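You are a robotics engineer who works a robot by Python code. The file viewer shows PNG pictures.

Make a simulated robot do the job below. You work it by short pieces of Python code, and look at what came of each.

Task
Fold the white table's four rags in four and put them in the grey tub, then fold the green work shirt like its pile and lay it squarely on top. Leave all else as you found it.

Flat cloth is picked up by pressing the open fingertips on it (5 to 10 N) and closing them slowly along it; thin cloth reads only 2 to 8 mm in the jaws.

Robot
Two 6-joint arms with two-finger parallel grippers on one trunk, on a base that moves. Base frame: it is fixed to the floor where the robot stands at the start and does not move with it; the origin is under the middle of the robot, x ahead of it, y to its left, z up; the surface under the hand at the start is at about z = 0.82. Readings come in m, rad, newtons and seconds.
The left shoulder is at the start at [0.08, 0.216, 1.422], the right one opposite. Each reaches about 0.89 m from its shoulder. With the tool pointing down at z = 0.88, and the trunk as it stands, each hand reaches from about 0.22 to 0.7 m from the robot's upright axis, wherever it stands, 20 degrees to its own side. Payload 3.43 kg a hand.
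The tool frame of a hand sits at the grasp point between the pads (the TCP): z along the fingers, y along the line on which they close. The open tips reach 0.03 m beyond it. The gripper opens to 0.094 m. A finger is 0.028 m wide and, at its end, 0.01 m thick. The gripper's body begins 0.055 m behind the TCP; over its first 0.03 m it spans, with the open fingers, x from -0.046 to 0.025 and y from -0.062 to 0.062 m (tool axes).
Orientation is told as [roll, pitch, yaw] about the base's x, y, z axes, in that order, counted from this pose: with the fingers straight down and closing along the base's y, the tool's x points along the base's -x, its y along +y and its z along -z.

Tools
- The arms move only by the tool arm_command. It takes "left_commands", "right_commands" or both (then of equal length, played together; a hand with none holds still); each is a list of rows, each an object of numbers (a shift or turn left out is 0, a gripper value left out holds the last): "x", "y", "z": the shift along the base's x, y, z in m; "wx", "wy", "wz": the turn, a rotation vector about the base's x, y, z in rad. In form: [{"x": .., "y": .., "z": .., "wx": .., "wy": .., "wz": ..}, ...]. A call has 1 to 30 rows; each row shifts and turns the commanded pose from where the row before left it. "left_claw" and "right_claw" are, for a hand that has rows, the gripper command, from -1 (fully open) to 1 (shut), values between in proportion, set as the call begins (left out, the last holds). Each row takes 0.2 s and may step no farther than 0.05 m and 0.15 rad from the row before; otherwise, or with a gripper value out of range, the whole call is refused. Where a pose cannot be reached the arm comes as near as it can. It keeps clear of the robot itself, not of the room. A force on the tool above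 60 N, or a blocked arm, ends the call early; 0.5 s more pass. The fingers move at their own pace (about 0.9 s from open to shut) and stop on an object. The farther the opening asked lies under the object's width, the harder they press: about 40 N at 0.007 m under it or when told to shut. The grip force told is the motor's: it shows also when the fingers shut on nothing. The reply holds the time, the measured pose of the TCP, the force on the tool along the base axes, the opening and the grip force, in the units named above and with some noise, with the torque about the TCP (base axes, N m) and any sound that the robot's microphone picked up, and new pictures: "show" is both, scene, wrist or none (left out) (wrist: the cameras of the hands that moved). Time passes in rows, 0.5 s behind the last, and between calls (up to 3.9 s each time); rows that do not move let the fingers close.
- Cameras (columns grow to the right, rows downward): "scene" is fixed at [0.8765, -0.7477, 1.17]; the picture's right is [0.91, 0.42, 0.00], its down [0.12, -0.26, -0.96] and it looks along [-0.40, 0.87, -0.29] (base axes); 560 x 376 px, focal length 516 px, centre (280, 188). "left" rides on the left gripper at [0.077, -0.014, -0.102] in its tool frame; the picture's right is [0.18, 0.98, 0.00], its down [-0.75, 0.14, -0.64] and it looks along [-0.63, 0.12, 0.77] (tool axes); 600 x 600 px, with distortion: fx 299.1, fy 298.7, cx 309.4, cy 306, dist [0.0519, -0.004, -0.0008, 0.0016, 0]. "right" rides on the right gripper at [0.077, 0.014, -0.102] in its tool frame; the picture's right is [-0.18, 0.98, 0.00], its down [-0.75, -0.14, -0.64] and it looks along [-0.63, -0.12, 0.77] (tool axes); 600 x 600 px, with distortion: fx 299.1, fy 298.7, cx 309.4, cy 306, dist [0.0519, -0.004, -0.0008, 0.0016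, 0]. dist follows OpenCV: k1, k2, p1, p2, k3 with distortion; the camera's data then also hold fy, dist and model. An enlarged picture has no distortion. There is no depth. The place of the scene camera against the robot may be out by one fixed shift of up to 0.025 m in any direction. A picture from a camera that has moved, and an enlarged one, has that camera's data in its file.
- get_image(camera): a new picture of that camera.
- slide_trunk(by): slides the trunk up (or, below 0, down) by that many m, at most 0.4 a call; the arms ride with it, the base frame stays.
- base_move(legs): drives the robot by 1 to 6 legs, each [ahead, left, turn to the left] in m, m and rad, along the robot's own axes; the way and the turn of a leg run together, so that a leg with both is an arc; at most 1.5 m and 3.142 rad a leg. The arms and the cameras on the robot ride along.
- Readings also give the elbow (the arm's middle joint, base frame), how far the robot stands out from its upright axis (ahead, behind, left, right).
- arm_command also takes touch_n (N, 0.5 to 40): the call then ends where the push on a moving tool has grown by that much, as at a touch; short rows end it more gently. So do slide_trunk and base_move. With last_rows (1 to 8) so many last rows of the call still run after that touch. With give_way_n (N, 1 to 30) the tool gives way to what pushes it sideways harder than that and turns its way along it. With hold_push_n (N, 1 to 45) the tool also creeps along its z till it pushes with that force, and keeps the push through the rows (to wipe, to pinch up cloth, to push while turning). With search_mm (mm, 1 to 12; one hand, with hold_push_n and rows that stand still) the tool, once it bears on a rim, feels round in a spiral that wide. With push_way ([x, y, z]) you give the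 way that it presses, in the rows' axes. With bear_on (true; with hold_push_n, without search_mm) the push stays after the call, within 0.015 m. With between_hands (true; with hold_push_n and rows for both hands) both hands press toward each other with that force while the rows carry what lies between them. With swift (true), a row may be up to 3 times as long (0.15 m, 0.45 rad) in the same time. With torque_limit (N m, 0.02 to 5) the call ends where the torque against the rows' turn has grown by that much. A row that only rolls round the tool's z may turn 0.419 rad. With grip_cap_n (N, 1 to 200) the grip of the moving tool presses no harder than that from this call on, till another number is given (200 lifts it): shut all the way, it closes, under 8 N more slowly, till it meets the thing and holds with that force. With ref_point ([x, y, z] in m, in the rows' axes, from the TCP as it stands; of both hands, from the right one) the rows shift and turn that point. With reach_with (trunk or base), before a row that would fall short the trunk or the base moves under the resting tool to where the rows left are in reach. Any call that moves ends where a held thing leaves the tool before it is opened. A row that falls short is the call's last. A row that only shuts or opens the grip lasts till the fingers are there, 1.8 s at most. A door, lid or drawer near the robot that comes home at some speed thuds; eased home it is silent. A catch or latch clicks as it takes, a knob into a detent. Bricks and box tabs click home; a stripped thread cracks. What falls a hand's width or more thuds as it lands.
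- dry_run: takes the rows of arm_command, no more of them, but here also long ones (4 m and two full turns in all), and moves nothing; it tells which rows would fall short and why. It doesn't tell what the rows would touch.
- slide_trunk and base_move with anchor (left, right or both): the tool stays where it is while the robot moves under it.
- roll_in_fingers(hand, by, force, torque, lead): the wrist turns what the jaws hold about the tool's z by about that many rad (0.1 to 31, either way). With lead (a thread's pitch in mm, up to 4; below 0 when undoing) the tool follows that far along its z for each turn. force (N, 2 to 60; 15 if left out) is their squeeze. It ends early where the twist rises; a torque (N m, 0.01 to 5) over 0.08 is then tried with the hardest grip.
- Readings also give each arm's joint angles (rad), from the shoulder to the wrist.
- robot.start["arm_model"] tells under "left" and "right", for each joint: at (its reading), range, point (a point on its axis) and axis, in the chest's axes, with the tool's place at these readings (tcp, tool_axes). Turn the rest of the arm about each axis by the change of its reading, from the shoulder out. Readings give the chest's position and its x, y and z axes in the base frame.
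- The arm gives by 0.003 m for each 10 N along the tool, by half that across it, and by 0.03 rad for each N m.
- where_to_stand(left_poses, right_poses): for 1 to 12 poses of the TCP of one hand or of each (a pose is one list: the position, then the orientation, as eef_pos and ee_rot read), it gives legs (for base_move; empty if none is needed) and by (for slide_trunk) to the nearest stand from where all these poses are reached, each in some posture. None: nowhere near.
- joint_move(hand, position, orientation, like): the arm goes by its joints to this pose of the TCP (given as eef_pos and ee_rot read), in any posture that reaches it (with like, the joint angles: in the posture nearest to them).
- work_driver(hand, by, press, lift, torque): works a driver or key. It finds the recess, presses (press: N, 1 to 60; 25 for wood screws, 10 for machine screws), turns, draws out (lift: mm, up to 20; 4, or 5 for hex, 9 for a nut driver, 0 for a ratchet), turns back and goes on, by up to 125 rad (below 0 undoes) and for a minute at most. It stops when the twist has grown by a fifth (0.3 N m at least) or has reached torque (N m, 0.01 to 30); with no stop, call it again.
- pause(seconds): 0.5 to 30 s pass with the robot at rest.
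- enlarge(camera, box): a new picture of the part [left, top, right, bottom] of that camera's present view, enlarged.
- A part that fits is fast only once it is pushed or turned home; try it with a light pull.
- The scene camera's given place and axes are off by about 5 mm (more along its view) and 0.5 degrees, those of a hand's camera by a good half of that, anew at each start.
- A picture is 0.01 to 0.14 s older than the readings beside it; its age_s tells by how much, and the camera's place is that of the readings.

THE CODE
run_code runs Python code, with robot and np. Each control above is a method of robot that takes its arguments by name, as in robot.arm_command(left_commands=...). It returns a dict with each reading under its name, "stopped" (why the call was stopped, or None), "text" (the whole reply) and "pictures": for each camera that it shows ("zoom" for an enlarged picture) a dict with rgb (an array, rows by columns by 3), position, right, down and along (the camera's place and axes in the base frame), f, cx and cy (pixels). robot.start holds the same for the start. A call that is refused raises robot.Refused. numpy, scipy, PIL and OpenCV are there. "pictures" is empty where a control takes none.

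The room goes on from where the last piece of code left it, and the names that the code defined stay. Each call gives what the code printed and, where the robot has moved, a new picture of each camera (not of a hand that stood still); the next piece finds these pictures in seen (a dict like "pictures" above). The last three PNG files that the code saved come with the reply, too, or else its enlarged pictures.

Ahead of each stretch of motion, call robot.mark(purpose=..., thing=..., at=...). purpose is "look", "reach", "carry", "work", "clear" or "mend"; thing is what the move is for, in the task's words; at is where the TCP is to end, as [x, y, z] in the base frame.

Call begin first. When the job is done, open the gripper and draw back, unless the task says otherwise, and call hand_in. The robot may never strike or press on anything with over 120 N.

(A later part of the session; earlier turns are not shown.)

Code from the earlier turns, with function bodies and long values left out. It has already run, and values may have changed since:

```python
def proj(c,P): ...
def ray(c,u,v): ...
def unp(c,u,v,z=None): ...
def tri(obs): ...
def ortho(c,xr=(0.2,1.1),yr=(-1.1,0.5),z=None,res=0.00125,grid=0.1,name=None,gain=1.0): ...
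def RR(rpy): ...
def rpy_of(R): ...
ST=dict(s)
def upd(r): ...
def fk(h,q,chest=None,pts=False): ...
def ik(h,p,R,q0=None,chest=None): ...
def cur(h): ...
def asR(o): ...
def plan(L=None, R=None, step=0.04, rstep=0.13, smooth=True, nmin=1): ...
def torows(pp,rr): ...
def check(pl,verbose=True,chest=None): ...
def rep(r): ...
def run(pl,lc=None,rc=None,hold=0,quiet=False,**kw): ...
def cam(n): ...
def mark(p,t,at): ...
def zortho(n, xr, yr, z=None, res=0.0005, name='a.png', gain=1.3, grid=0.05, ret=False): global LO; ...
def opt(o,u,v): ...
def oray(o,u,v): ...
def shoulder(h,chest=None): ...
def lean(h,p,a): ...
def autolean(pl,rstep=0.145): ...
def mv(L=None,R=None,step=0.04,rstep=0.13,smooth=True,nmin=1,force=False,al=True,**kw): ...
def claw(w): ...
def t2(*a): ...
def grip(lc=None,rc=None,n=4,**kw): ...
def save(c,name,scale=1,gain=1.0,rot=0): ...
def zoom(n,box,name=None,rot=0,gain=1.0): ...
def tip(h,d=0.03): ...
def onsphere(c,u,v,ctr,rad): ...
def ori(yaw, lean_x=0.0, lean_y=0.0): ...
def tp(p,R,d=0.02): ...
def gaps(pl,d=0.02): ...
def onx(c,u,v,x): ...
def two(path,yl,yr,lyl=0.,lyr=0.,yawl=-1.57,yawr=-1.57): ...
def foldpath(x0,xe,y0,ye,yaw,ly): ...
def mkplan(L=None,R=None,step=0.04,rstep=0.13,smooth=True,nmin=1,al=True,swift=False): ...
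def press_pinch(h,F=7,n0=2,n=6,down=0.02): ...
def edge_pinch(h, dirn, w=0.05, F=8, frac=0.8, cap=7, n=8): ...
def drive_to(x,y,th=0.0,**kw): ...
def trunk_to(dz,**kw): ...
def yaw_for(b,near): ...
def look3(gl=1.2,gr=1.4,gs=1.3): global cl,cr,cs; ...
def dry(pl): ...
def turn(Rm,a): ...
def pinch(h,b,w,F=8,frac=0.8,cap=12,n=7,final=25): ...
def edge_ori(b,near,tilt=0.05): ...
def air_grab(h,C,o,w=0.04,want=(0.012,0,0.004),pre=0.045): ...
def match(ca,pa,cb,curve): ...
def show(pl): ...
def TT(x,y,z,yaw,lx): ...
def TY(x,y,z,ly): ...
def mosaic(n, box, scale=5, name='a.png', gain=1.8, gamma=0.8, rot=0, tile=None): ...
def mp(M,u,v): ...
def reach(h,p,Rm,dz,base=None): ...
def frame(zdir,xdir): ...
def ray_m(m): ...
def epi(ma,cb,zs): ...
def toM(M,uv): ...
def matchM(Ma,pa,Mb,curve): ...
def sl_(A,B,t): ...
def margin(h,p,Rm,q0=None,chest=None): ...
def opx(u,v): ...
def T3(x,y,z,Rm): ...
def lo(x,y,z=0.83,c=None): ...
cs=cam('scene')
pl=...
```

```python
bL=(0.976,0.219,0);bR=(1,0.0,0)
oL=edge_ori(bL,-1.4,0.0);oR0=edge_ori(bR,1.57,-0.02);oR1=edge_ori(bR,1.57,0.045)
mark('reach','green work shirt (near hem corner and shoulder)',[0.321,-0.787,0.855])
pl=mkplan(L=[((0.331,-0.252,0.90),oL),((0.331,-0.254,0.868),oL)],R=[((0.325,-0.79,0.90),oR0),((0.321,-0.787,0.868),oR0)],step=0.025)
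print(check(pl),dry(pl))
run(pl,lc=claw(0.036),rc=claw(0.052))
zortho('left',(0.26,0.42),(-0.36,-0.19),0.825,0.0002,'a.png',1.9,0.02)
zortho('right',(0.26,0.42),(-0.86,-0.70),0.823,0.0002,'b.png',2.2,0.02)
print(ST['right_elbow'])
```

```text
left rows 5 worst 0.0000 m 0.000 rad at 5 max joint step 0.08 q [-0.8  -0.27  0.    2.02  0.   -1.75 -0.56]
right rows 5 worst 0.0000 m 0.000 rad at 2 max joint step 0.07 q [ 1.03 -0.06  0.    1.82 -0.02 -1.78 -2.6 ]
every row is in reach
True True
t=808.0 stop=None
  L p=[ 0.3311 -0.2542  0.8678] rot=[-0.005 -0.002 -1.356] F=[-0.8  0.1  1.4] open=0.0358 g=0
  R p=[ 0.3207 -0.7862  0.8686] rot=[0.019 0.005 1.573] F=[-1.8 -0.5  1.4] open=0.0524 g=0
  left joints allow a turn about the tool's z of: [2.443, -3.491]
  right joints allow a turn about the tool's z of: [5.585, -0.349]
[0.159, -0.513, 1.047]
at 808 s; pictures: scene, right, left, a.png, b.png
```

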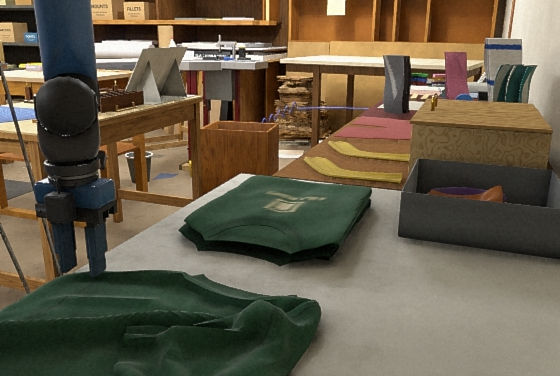

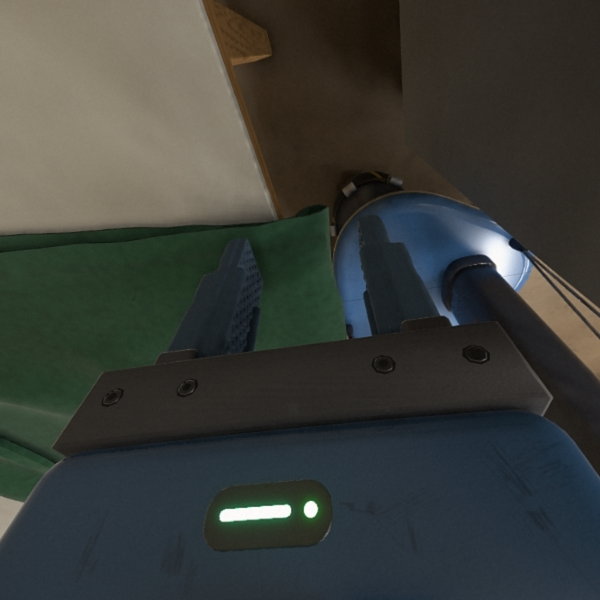

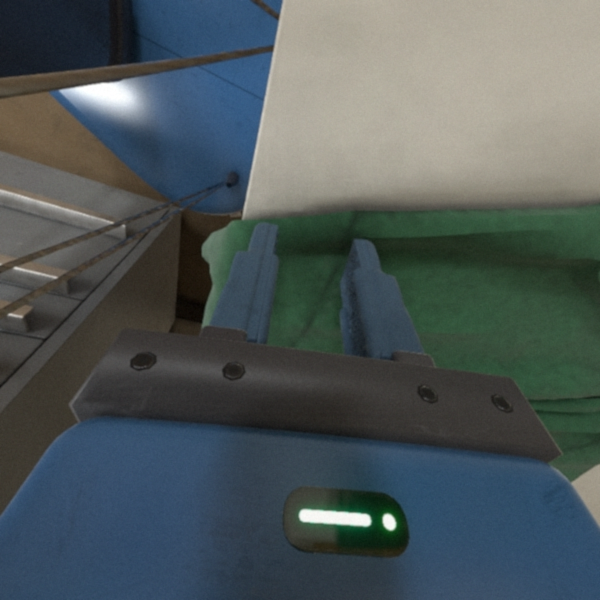

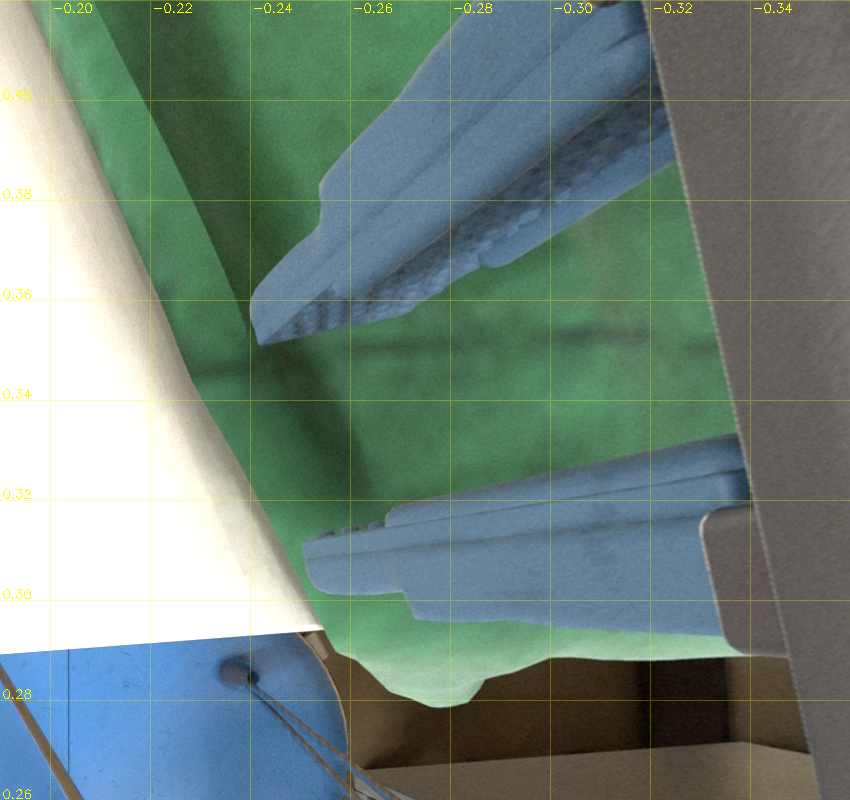

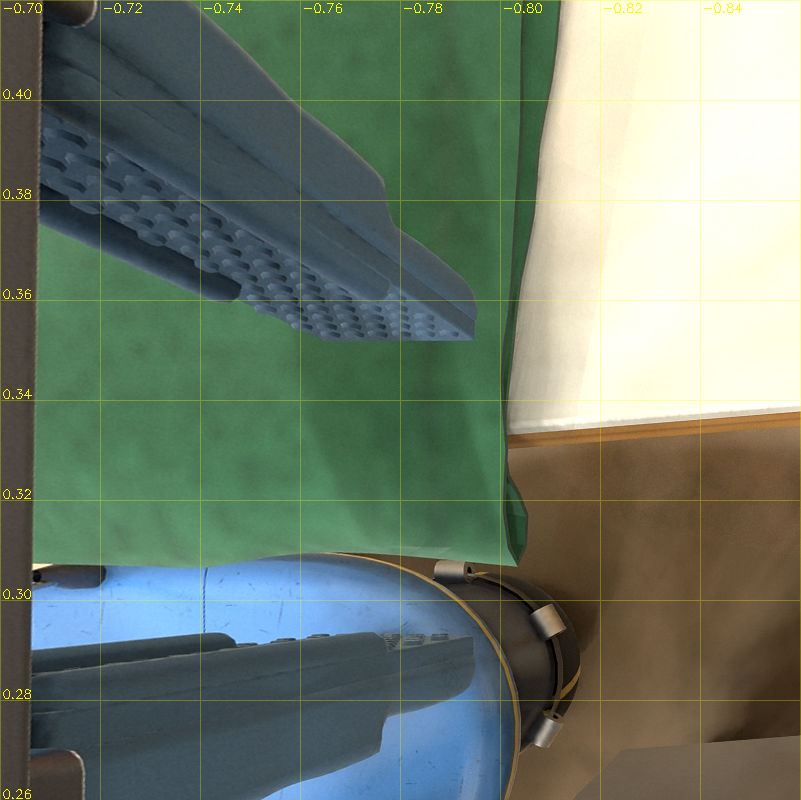

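```python
mv(L=[((0.331,-0.254,0.8555),oL)],R=[((0.317,-0.787,0.8545),oR0)],step=0.01,quiet=True)
mark('work','green work shirt (near hem corner)',[0.373,-0.787,0.853])
r=upd(robot.arm_command(right_commands=[{'x':0.}]*2+[{'x':0.008}]*7,hold_push_n=5));rep(r)
zortho('right',(0.30,0.50),(-0.86,-0.68),0.823,0.00022,'b.png',2.2,0.02)
```

```text
t=811.1 stop=None
  L p=[ 0.331  -0.2539  0.8557] rot=[ 0.004 -0.002 -1.347] F=[-0.5  1.6  1.8] open=0.0358 g=0
  R p=[ 0.3731 -0.787   0.8533] rot=[0.017 0.    1.573] F=[-3.2 -0.5  6.2] open=0.0521 g=0
  right joints allow a turn about the tool's z of: [5.411, -0.524]
at 811 s; pictures: scene, right, left, b.png
```

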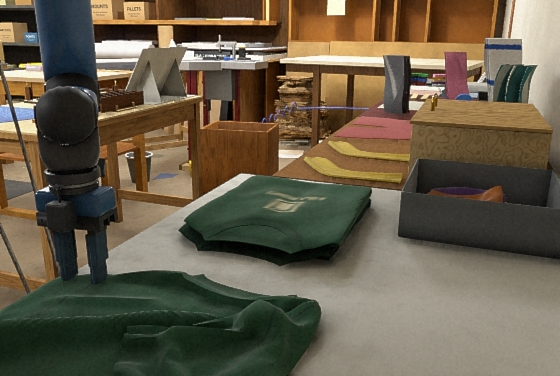

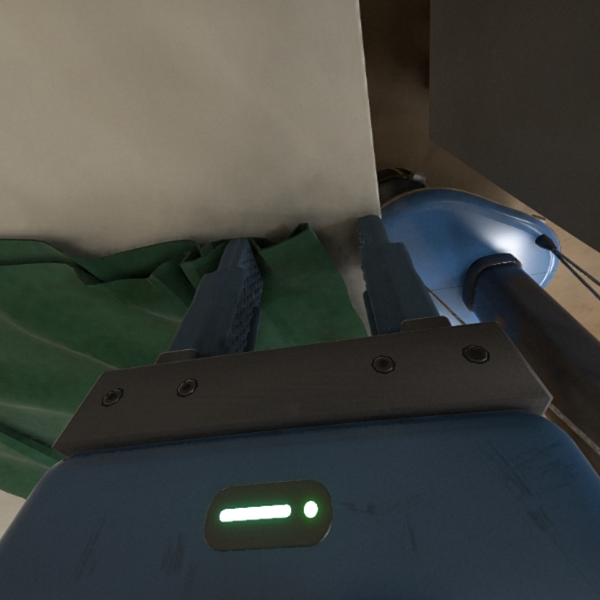

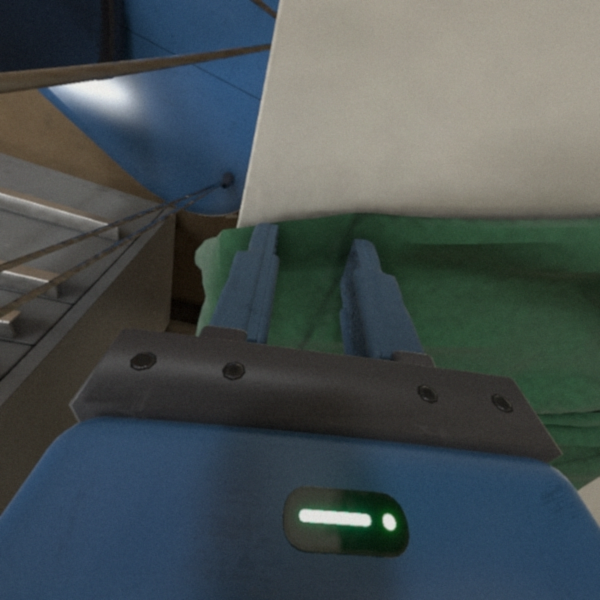

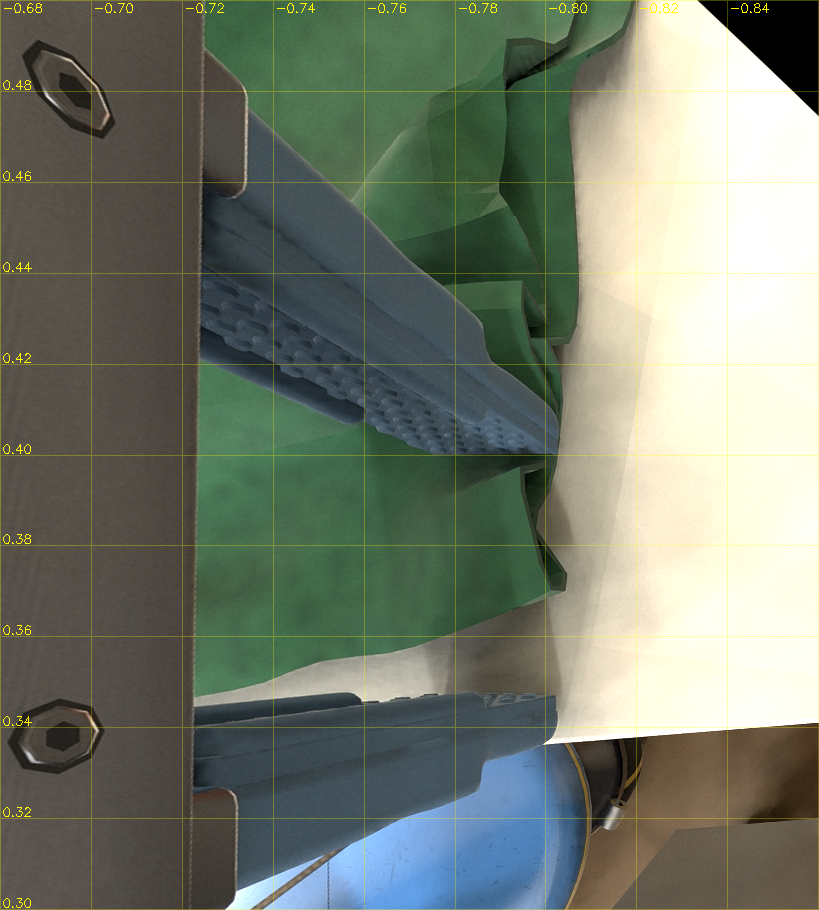

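```python
mv(R=[((0.3715,-0.787,0.8525),oR1)],step=0.01,quiet=True)
pinch('right',bR,0.052,F=8,frac=0.8)
pinch('left',bL,0.036,F=8,frac=0.3)
mark('work','green work shirt (near side)',[0.46,-0.25,0.865])
pL,_=cur('left');pR,_=cur('right')
mv(L=[((pL[0]+0.018,pL[1]+0.002,0.893),oL)],R=[((pR[0]+0.003,pR[1],0.89),ori(1.57))],step=0.014)
zoom('left',[170,110,490,380],'a.png',gain=1.8)
zoom('right',[130,110,450,380],'b.png',gain=2.2)
M=mosaic('scene',[0,235,200,365],5,'c.png',1.7,0.8)
```

```text
slow close 0.0041 [-3.5  0.7  7.7] [ 0.3889 -0.7872  0.8523] None
t=818.0 stop=None
  L p=[ 0.3308 -0.2538  0.8559] rot=[ 0.004 -0.002 -1.347] F=[-0.4  1.7  1.5] open=0.0358 g=0
  R p=[ 0.3898 -0.7872  0.8523] rot=[-0.038  0.     1.573] F=[-3.8  0.5  7.9] open=0.0038 g=23
  right joints allow a turn about the tool's z of: [5.411, -0.524]
  slow close 0.0029 [-1.7  1.   8. ] [ 0.3346 -0.2533  0.8529] None
t=822.6 stop=None
  L p=[ 0.3348 -0.2531  0.8529] rot=[ 0.007 -0.004 -1.349] F=[-3.3  0.7  9.1] open=0.0028 g=23
  R p=[ 0.3896 -0.7873  0.8523] rot=[-0.038 -0.002  1.573] F=[-3.1  0.6  7.7] open=0.0038 g=23
  left joints allow a turn about the tool's z of: [2.443, -3.491]
t=824.0 stop=None
  L p=[ 0.3534 -0.2511  0.8901] rot=[-0.005  0.003 -1.349] F=[-0.8  0.2 -0.2] open=0.0027 g=22
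  R p=[ 0.3918 -0.7873  0.8868] rot=[-0.007  0.003  1.565] F=[-1.2 -0.4 -1.1] open=0.0038 g=23
  left joints allow a turn about the tool's z of: [2.269, -3.491]
  right joints allow a turn about the tool's z of: [5.411, -0.524]
at 825 s; pictures: scene, right, left, a.png, b.png, c.png
```

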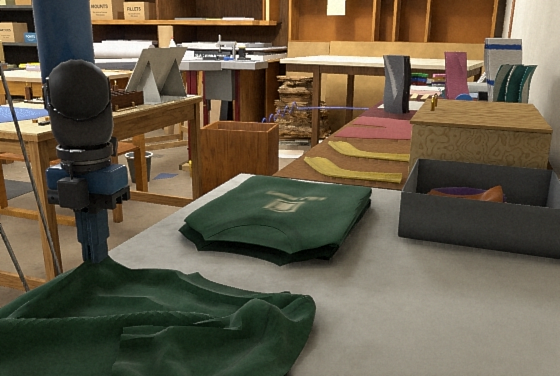

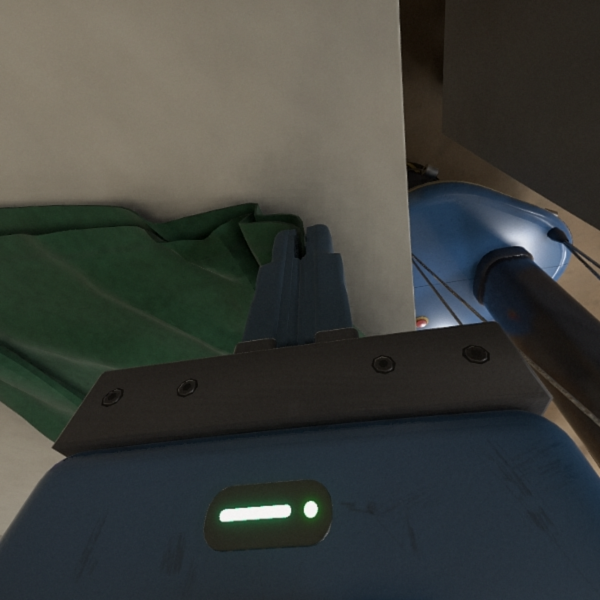

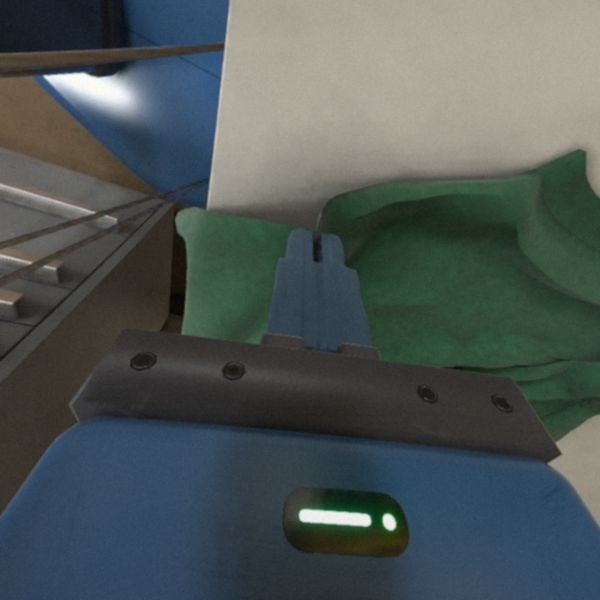

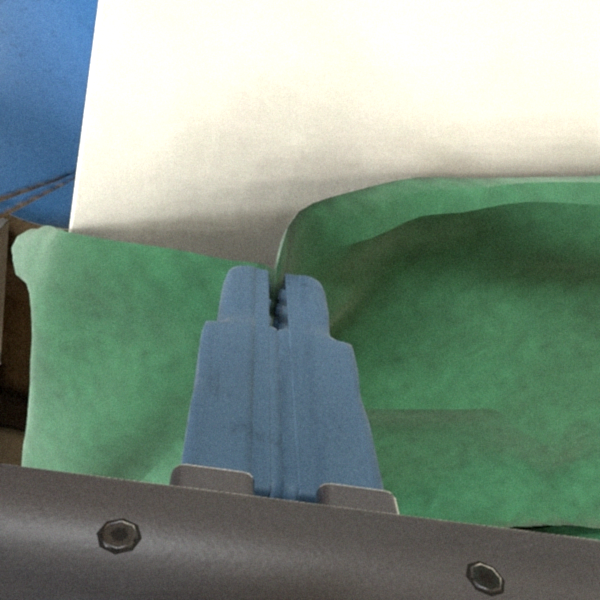

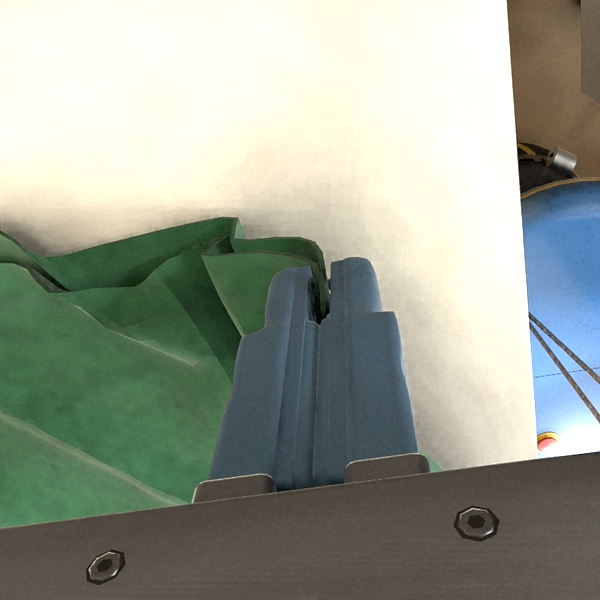

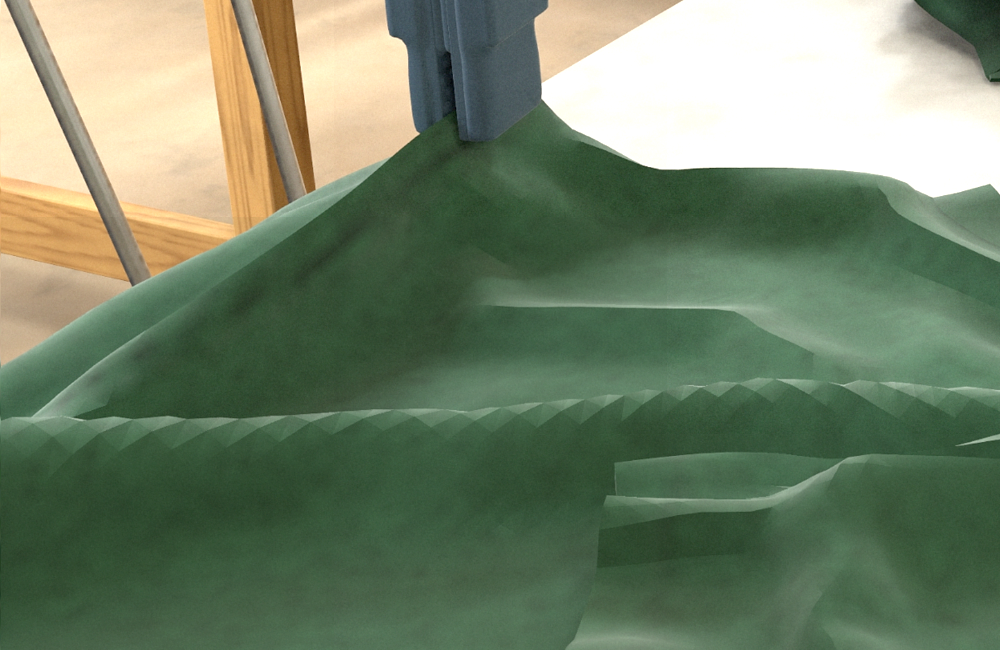

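```python
oL2=ori(-1.5)
pl=mkplan(L=[((0.39,-0.245,0.925),oL2),((0.44,-0.24,0.92),ori(-1.57,-0.05))],R=[((0.415,-0.792,0.925),ori(1.57)),((0.46,-0.797,0.92),ori(1.57,-0.1))],step=0.02)
print(check(pl),dry(pl),gaps(pl))
run(pl)
zoom('left',[100,60,600,380],'a.png',gain=1.8)
zoom('right',[0,80,450,400],'b.png',gain=2.2)
M=mosaic('scene',[0,215,330,376],3.4,'c.png',1.7,0.8)
```

```text
left rows 6 worst 0.0000 m 0.000 rad at 1 max joint step 0.08 q [-0.52 -0.    0.    1.93  0.03 -1.97 -1.04]
right rows 6 worst 0.0000 m 0.000 rad at 1 max joint step 0.08 q [ 0.74  0.26  0.    1.6  -0.07 -1.93 -2.33]
every row is in reach
True True [0.538 0.541 0.544 0.548 0.551 0.554 0.557]
t=826.3 stop=None
  L p=[ 0.4396 -0.2399  0.9202] rot=[-0.047  0.    -1.569] F=[-1.   0.2  1.7] open=0.0027 g=22
  R p=[ 0.4604 -0.7963  0.9198] rot=[0.101 0.002 1.571] F=[-1.   0.  -0.7] open=0.0038 g=23
  left joints allow a turn about the tool's z of: [1.92, -4.014]
  right joints allow a turn about the tool's z of: [5.236, -0.524]
at 826 s; pictures: scene, right, left, a.png, b.png, c.png
```

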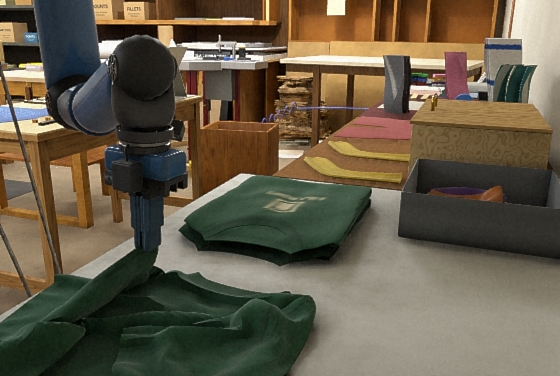

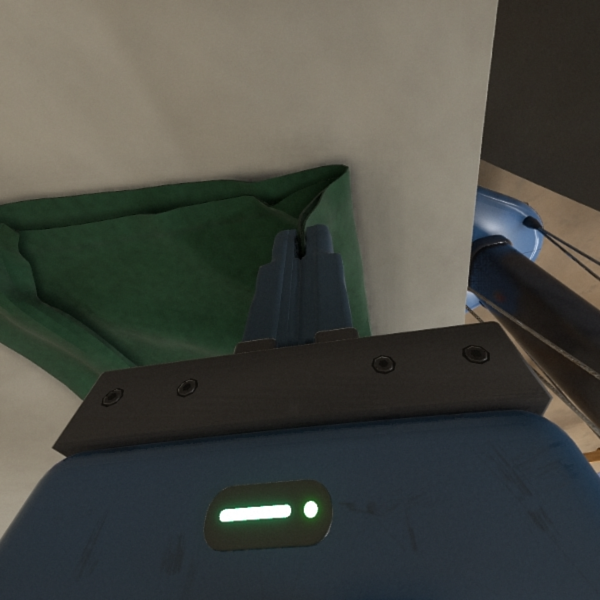

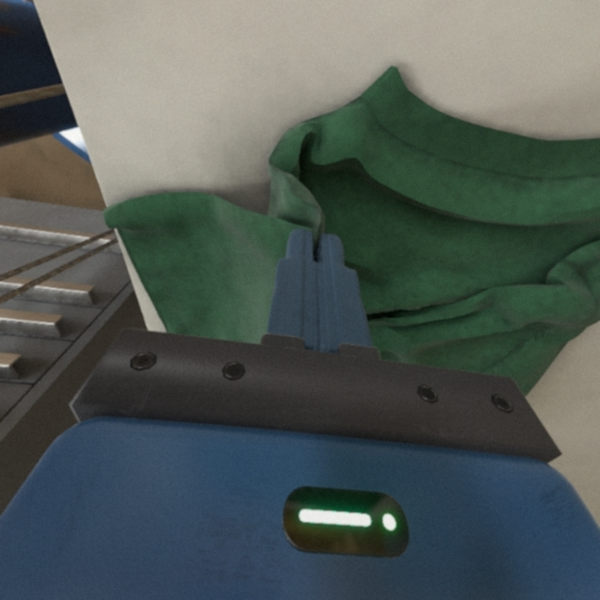

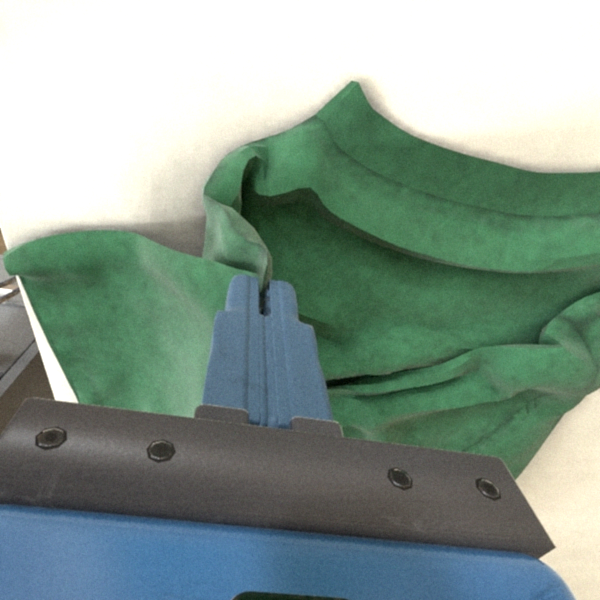

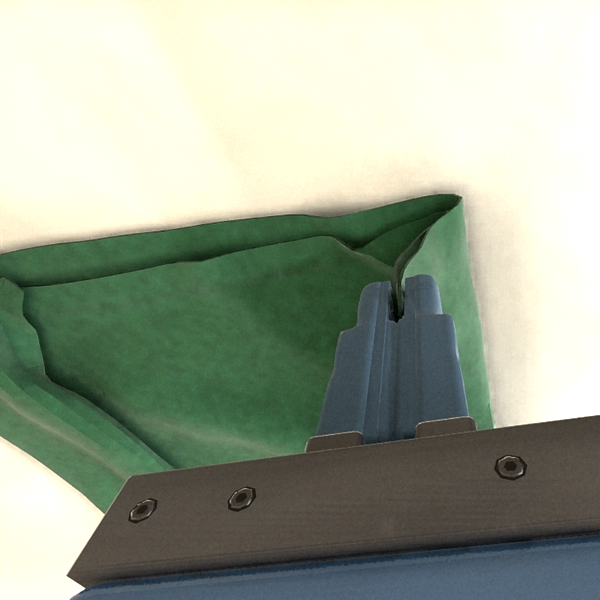

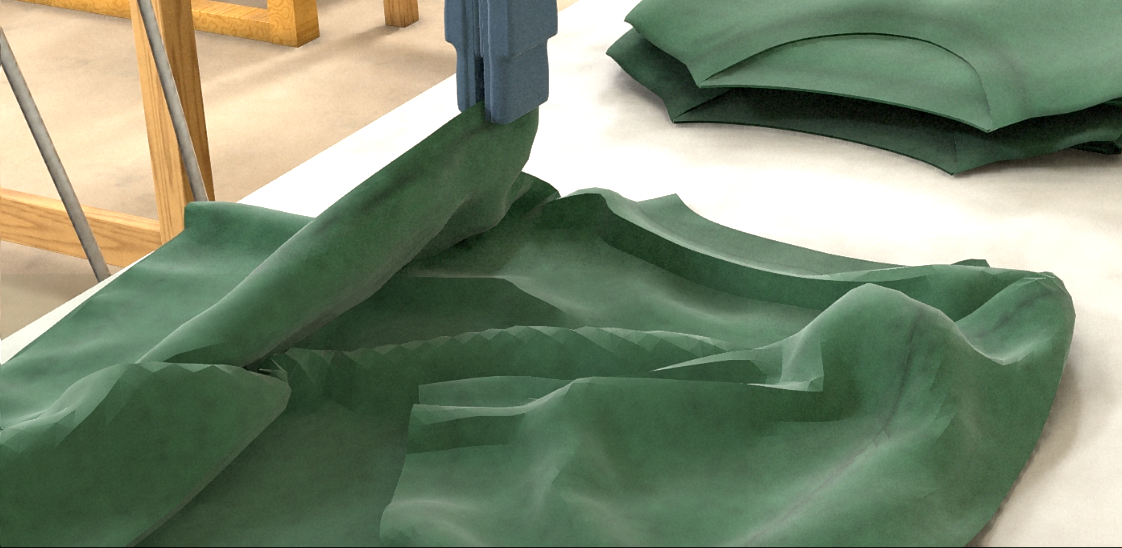

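```python
cr=cam('right');cl=cam('left')
for p in [(348,166),(357,260),(370,330),(0,208),(120,188),(250,181),(250,197),(120,214),(20,232)]: print('R',p,unp(cr,*p,0.823).round(3))
for p in [(393,67),(270,160),(270,205),(105,217),(165,330),(300,122)]: print('L',p,unp(cl,*p,0.825).round(3))
cs=cam('scene')
for p in [(199,272),(289,291),(316,308),(290,372)]: print('S',p,unp(cs,*p,0.825).round(3))
zortho('right',(0.34,0.74),(-0.88,-0.56),0.824,0.0005,'b.png',2.2,0.02)
```

```text
R (348, 166) [ 0.422 -0.814  0.823]
R (357, 260) [ 0.422 -0.745  0.823]
R (370, 330) [ 0.416 -0.666  0.823]
R (0, 208) [ 0.632 -0.833  0.823]
R (120, 188) [ 0.561 -0.83   0.823]
R (250, 181) [ 0.484 -0.819  0.823]
R (250, 197) [ 0.487 -0.809  0.823]
R (120, 214) [ 0.57  -0.816  0.823]
R (20, 232) [ 0.633 -0.817  0.823]
L (393, 67) [ 0.463 -0.163  0.825]
L (270, 160) [ 0.407 -0.217  0.825]
L (270, 205) [ 0.409 -0.244  0.825]
L (105, 217) [ 0.298 -0.278  0.825]
L (165, 330) [ 0.325 -0.383  0.825]
L (300, 122) [ 0.421 -0.195  0.825]
S (199, 272) [ 0.472 -0.162  0.825]
S (289, 291) [ 0.618 -0.159  0.825]
S (316, 308) [ 0.668 -0.186  0.825]
S (290, 372) [ 0.69  -0.321  0.825]
at 826 s; pictures: b.png
```

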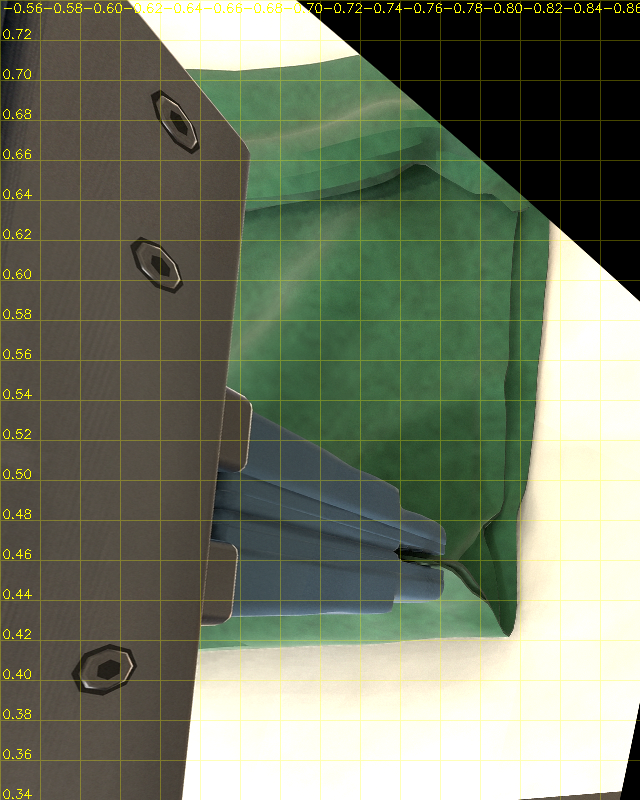

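```python
pl=mkplan(L=[T3(0.462,-0.24,0.872,ori(-1.57,-0.08)),T3(0.476,-0.24,0.846,ori(-1.57,-0.12))],R=[T3(0.482,-0.798,0.866,ori(1.57,-0.2)),T3(0.495,-0.80,0.836,ori(1.57,-0.35))],step=0.016)
print(check(pl),dry(pl),gaps(pl))
run(pl)
zortho('left',(0.26,0.56),(-0.44,-0.14),0.828,0.0004,'a.png',1.9,0.02)
zortho('right',(0.34,0.66),(-0.88,-0.62),0.826,0.0004,'b.png',2.2,0.02)
M=mosaic('scene',[0,215,330,376],3.4,'c.png',1.7,0.8)
```

```text
left rows 5 worst 0.0000 m 0.000 rad at 5 max joint step 0.06 q [-0.45  0.11  0.    1.65  0.05 -1.87 -1.11]
right rows 5 worst 0.0000 m 0.000 rad at 3 max joint step 0.15 q [ 0.62  0.5   0.    1.02 -0.2  -1.8  -2.2 ]
every row is in reach
True True [0.557 0.557 0.558 0.559 0.56  0.561]
t=828.0 stop=None
  L p=[ 0.4798 -0.24    0.8754] rot=[-0.12  -0.002 -1.565] F=[-0.7 -1.9 -0.4] open=0.0027 g=23
  R p=[ 0.5056 -0.8     0.8643] rot=[ 0.353 -0.005  1.567] F=[-0.7 -1.1  0.3] open=0.0038 g=24
  left joints allow a turn about the tool's z of: [1.745, -4.014]
  right joints allow a turn about the tool's z of: [5.061, -0.698]
at 831 s; pictures: scene, right, left, a.png, b.png, c.png
```

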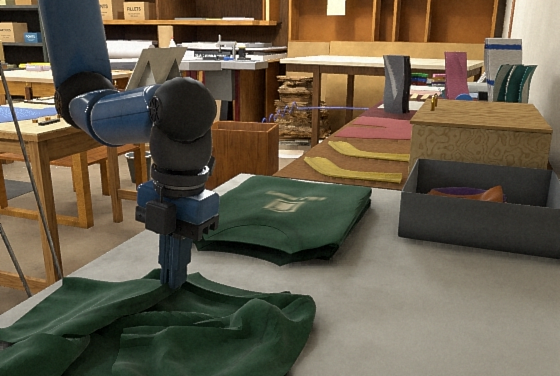

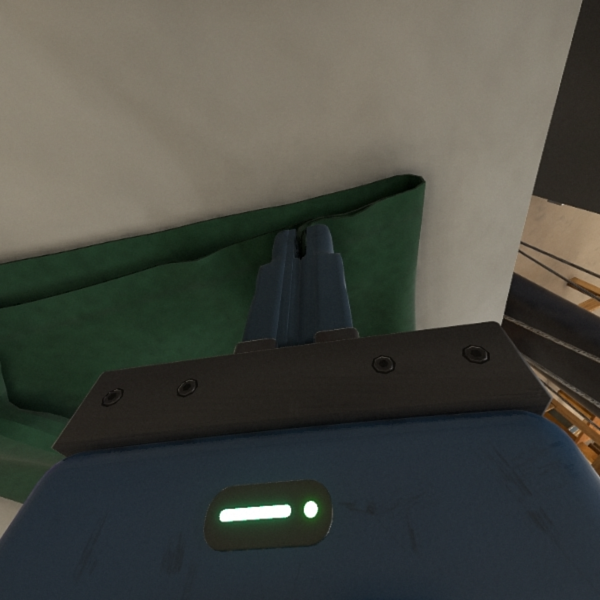

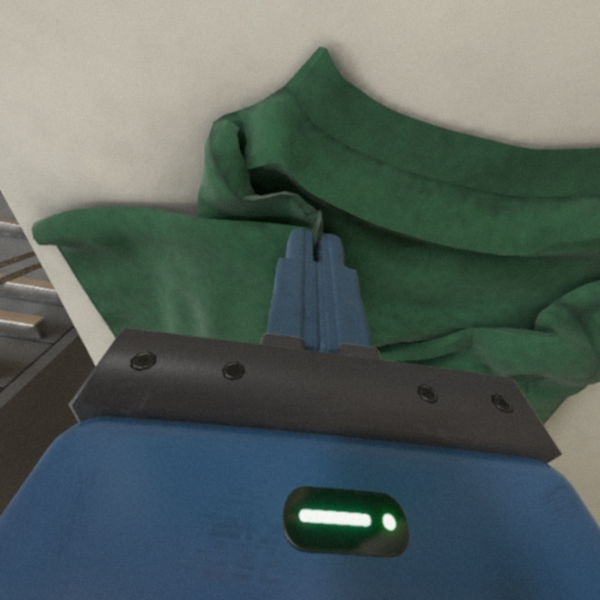

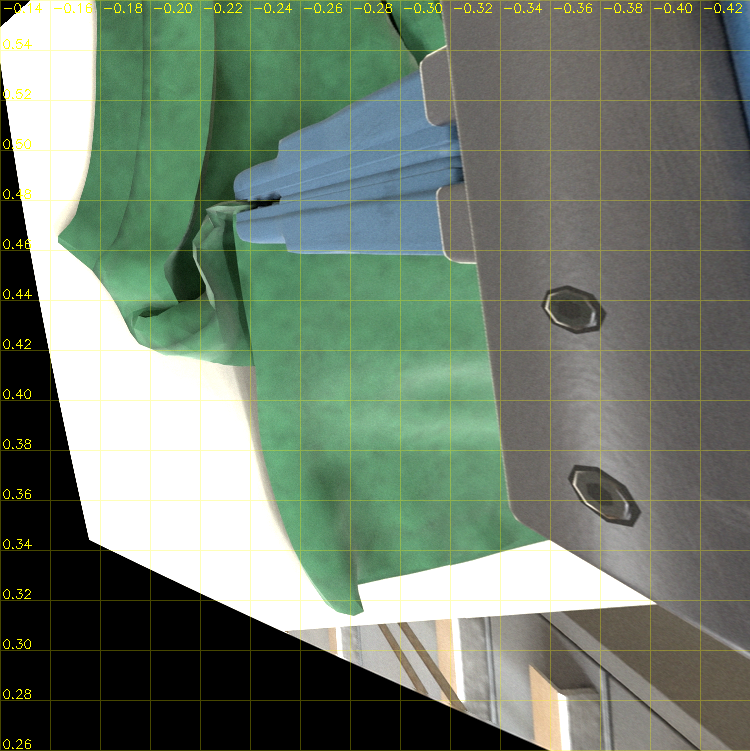

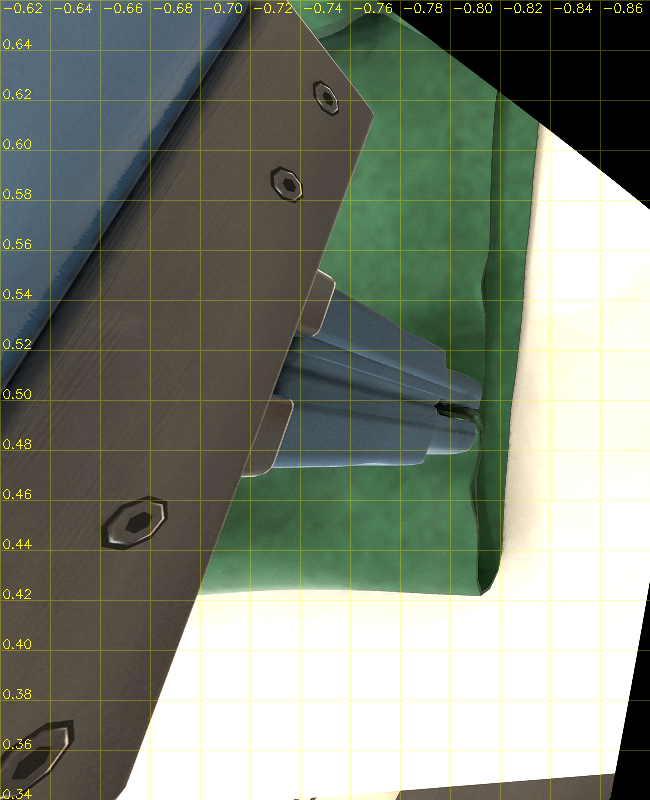

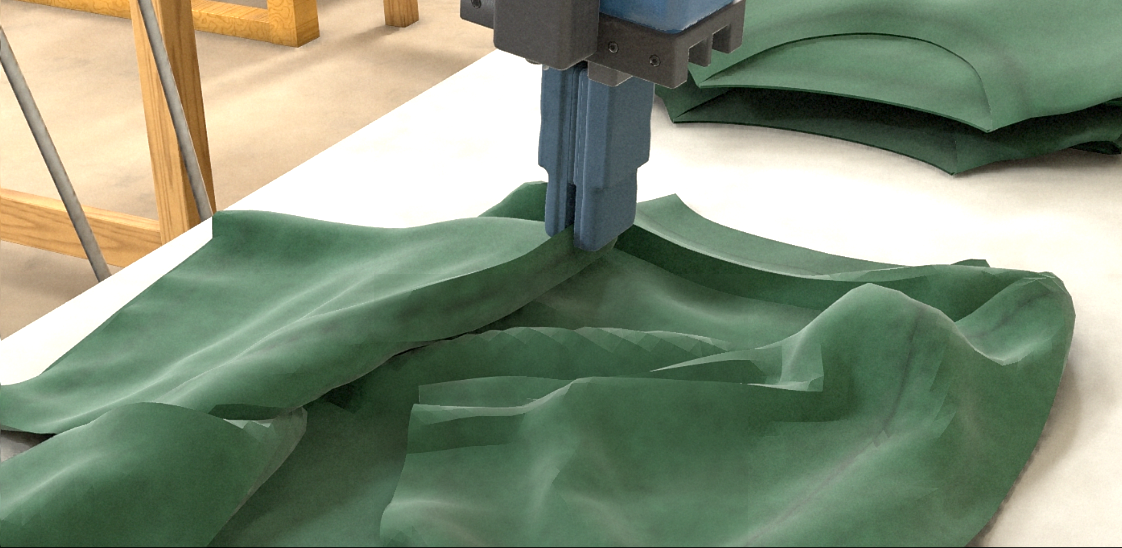

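```python
mark('reach','green work shirt (near cuff)',[0.34,-0.295,0.854])
r=upd(robot.arm_command(left_commands=[{'x':0.003},{'x':0.003},{'x':0.003}],left_claw=claw(0.022)))
pl=mkplan(L=[((0.488,-0.24,0.915),ori(-1.57,-0.08)),((0.41,-0.26,0.94),ori(-1.45)),((0.345,-0.285,0.92),ori(-1.35))],step=0.03)
print(check(pl),dry(pl))
run(pl,lc=claw(0.044))
zortho('left',(0.26,0.56),(-0.50,-0.18),0.828,0.0004,'a.png',1.9,0.02)
M=mosaic('scene',[0,215,330,376],3.4,'c.png',1.7,0.8)
```

```text
left rows 7 worst 0.0000 m 0.000 rad at 5 max joint step 0.13 q [-0.84 -0.15  0.    2.09  0.   -1.93 -0.52]
every row is in reach
True True
t=834.6 stop=None
  L p=[ 0.345  -0.2849  0.9199] rot=[ 0.007  0.002 -1.351] F=[-0.7  0.7  1.1] open=0.0437 g=0
  R p=[ 0.5057 -0.8001  0.8642] rot=[ 0.353 -0.005  1.567] F=[-1.3 -0.5  0.7] open=0.0038 g=23
  left joints allow a turn about the tool's z of: [2.443, -3.491]
at 835 s; pictures: scene, left, a.png, c.png
```

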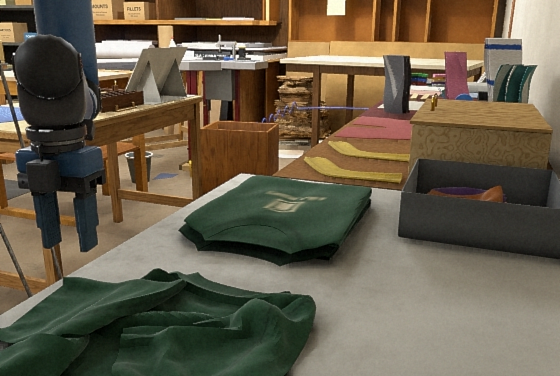

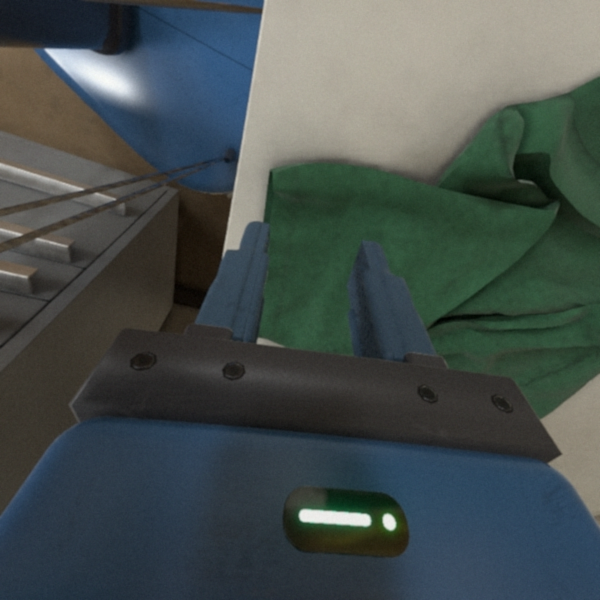

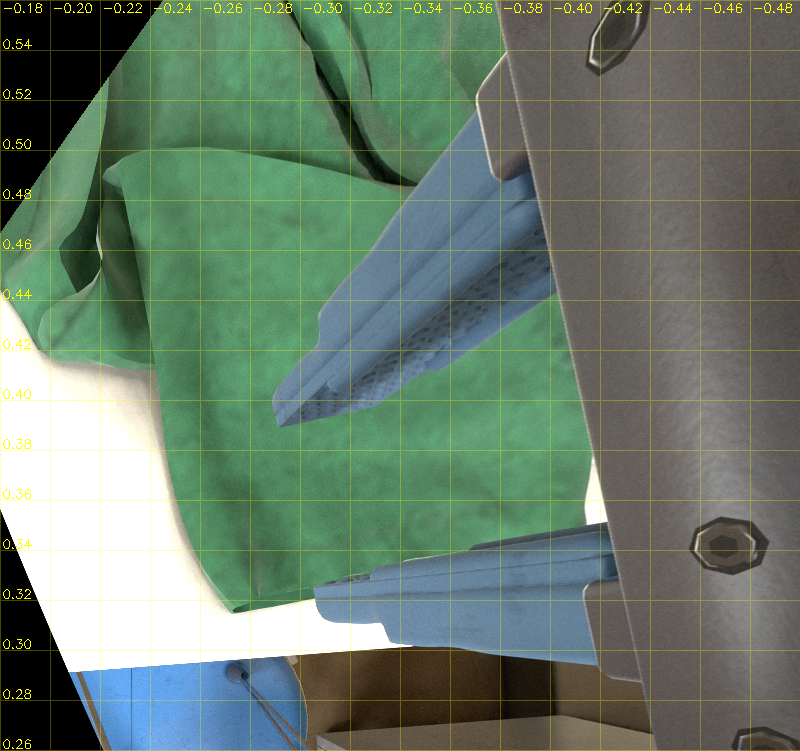

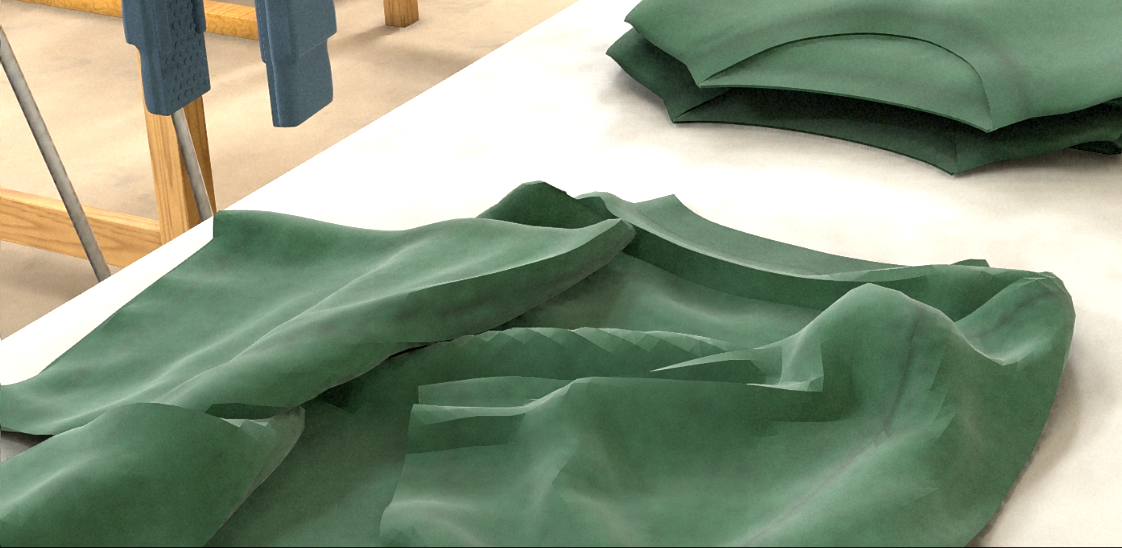

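```python
bC=(0.974,0.226,0);oC=edge_ori(bC,-1.35,0.05)
pl=mkplan(L=[((0.341,-0.33,0.89),oC),((0.341,-0.336,0.868),oC)],step=0.022)
print(check(pl),dry(pl));run(pl,lc=claw(0.04),quiet=True)
zortho('left',(0.28,0.42),(-0.44,-0.26),0.823,0.0002,'a.png',1.9,0.02)
```

```text
left rows 4 worst 0.0000 m 0.000 rad at 1 max joint step 0.07 q [-0.98 -0.08  0.    1.85 -0.05 -1.75 -0.37]
every row is in reach
True True
at 836 s; pictures: scene, left, a.png
```

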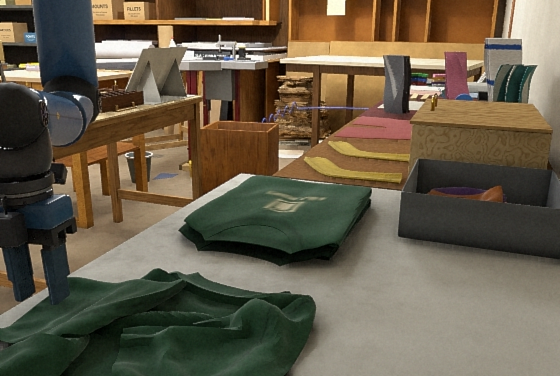

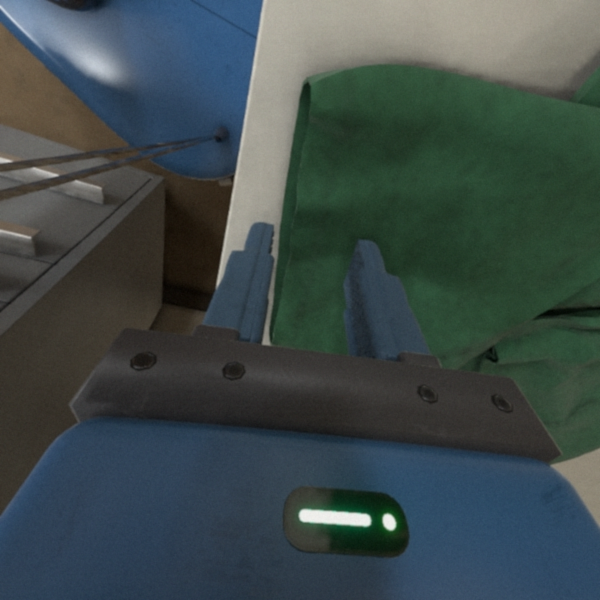

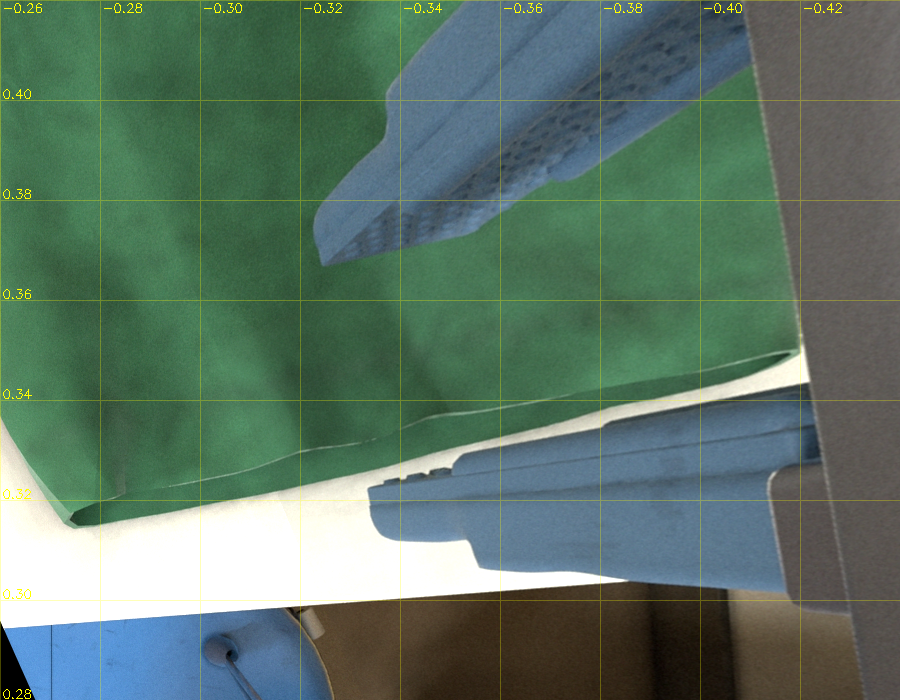

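```python
mv(L=[((0.3415,-0.336,0.8545),oC)],step=0.01,quiet=True)
pinch('left',bC,0.04,F=8,frac=0.8)
mark('work','green work shirt (near sleeve)',[0.625,-0.33,0.885])
pL,_=cur('left')
mv(L=[((pL[0]+0.02,pL[1]+0.003,0.90),ori(-1.38))],step=0.016)
zoom('left',[170,60,490,380],'a.png',gain=1.8)
M=mosaic('scene',[0,245,200,376],5,'c.png',1.7,0.8)
```

```text
slow close 0.0034 [-4.2  1.   6.9] [ 0.3527 -0.3326  0.8521] None
t=841.6 stop=None
  L p=[ 0.3531 -0.3326  0.8521] rot=[ 0.054 -0.004 -1.335] F=[-3.7  1.   6.1] open=0.0031 g=23
  R p=[ 0.5051 -0.8003  0.864 ] rot=[ 0.353 -0.005  1.567] F=[-1.4 -1.1  0.8] open=0.0038 g=23
  left joints allow a turn about the tool's z of: [2.618, -3.316]
t=842.9 stop=None
  L p=[ 0.3736 -0.3302  0.8975] rot=[ 0.004  0.009 -1.382] F=[-2.   0.2  1.8] open=0.0029 g=23
  R p=[ 0.5056 -0.8004  0.8637] rot=[ 0.353 -0.005  1.567] F=[-1.4 -1.2  0.7] open=0.0038 g=23
  left joints allow a turn about the tool's z of: [2.443, -3.491]
at 844 s; pictures: scene, left, a.png, c.png
```

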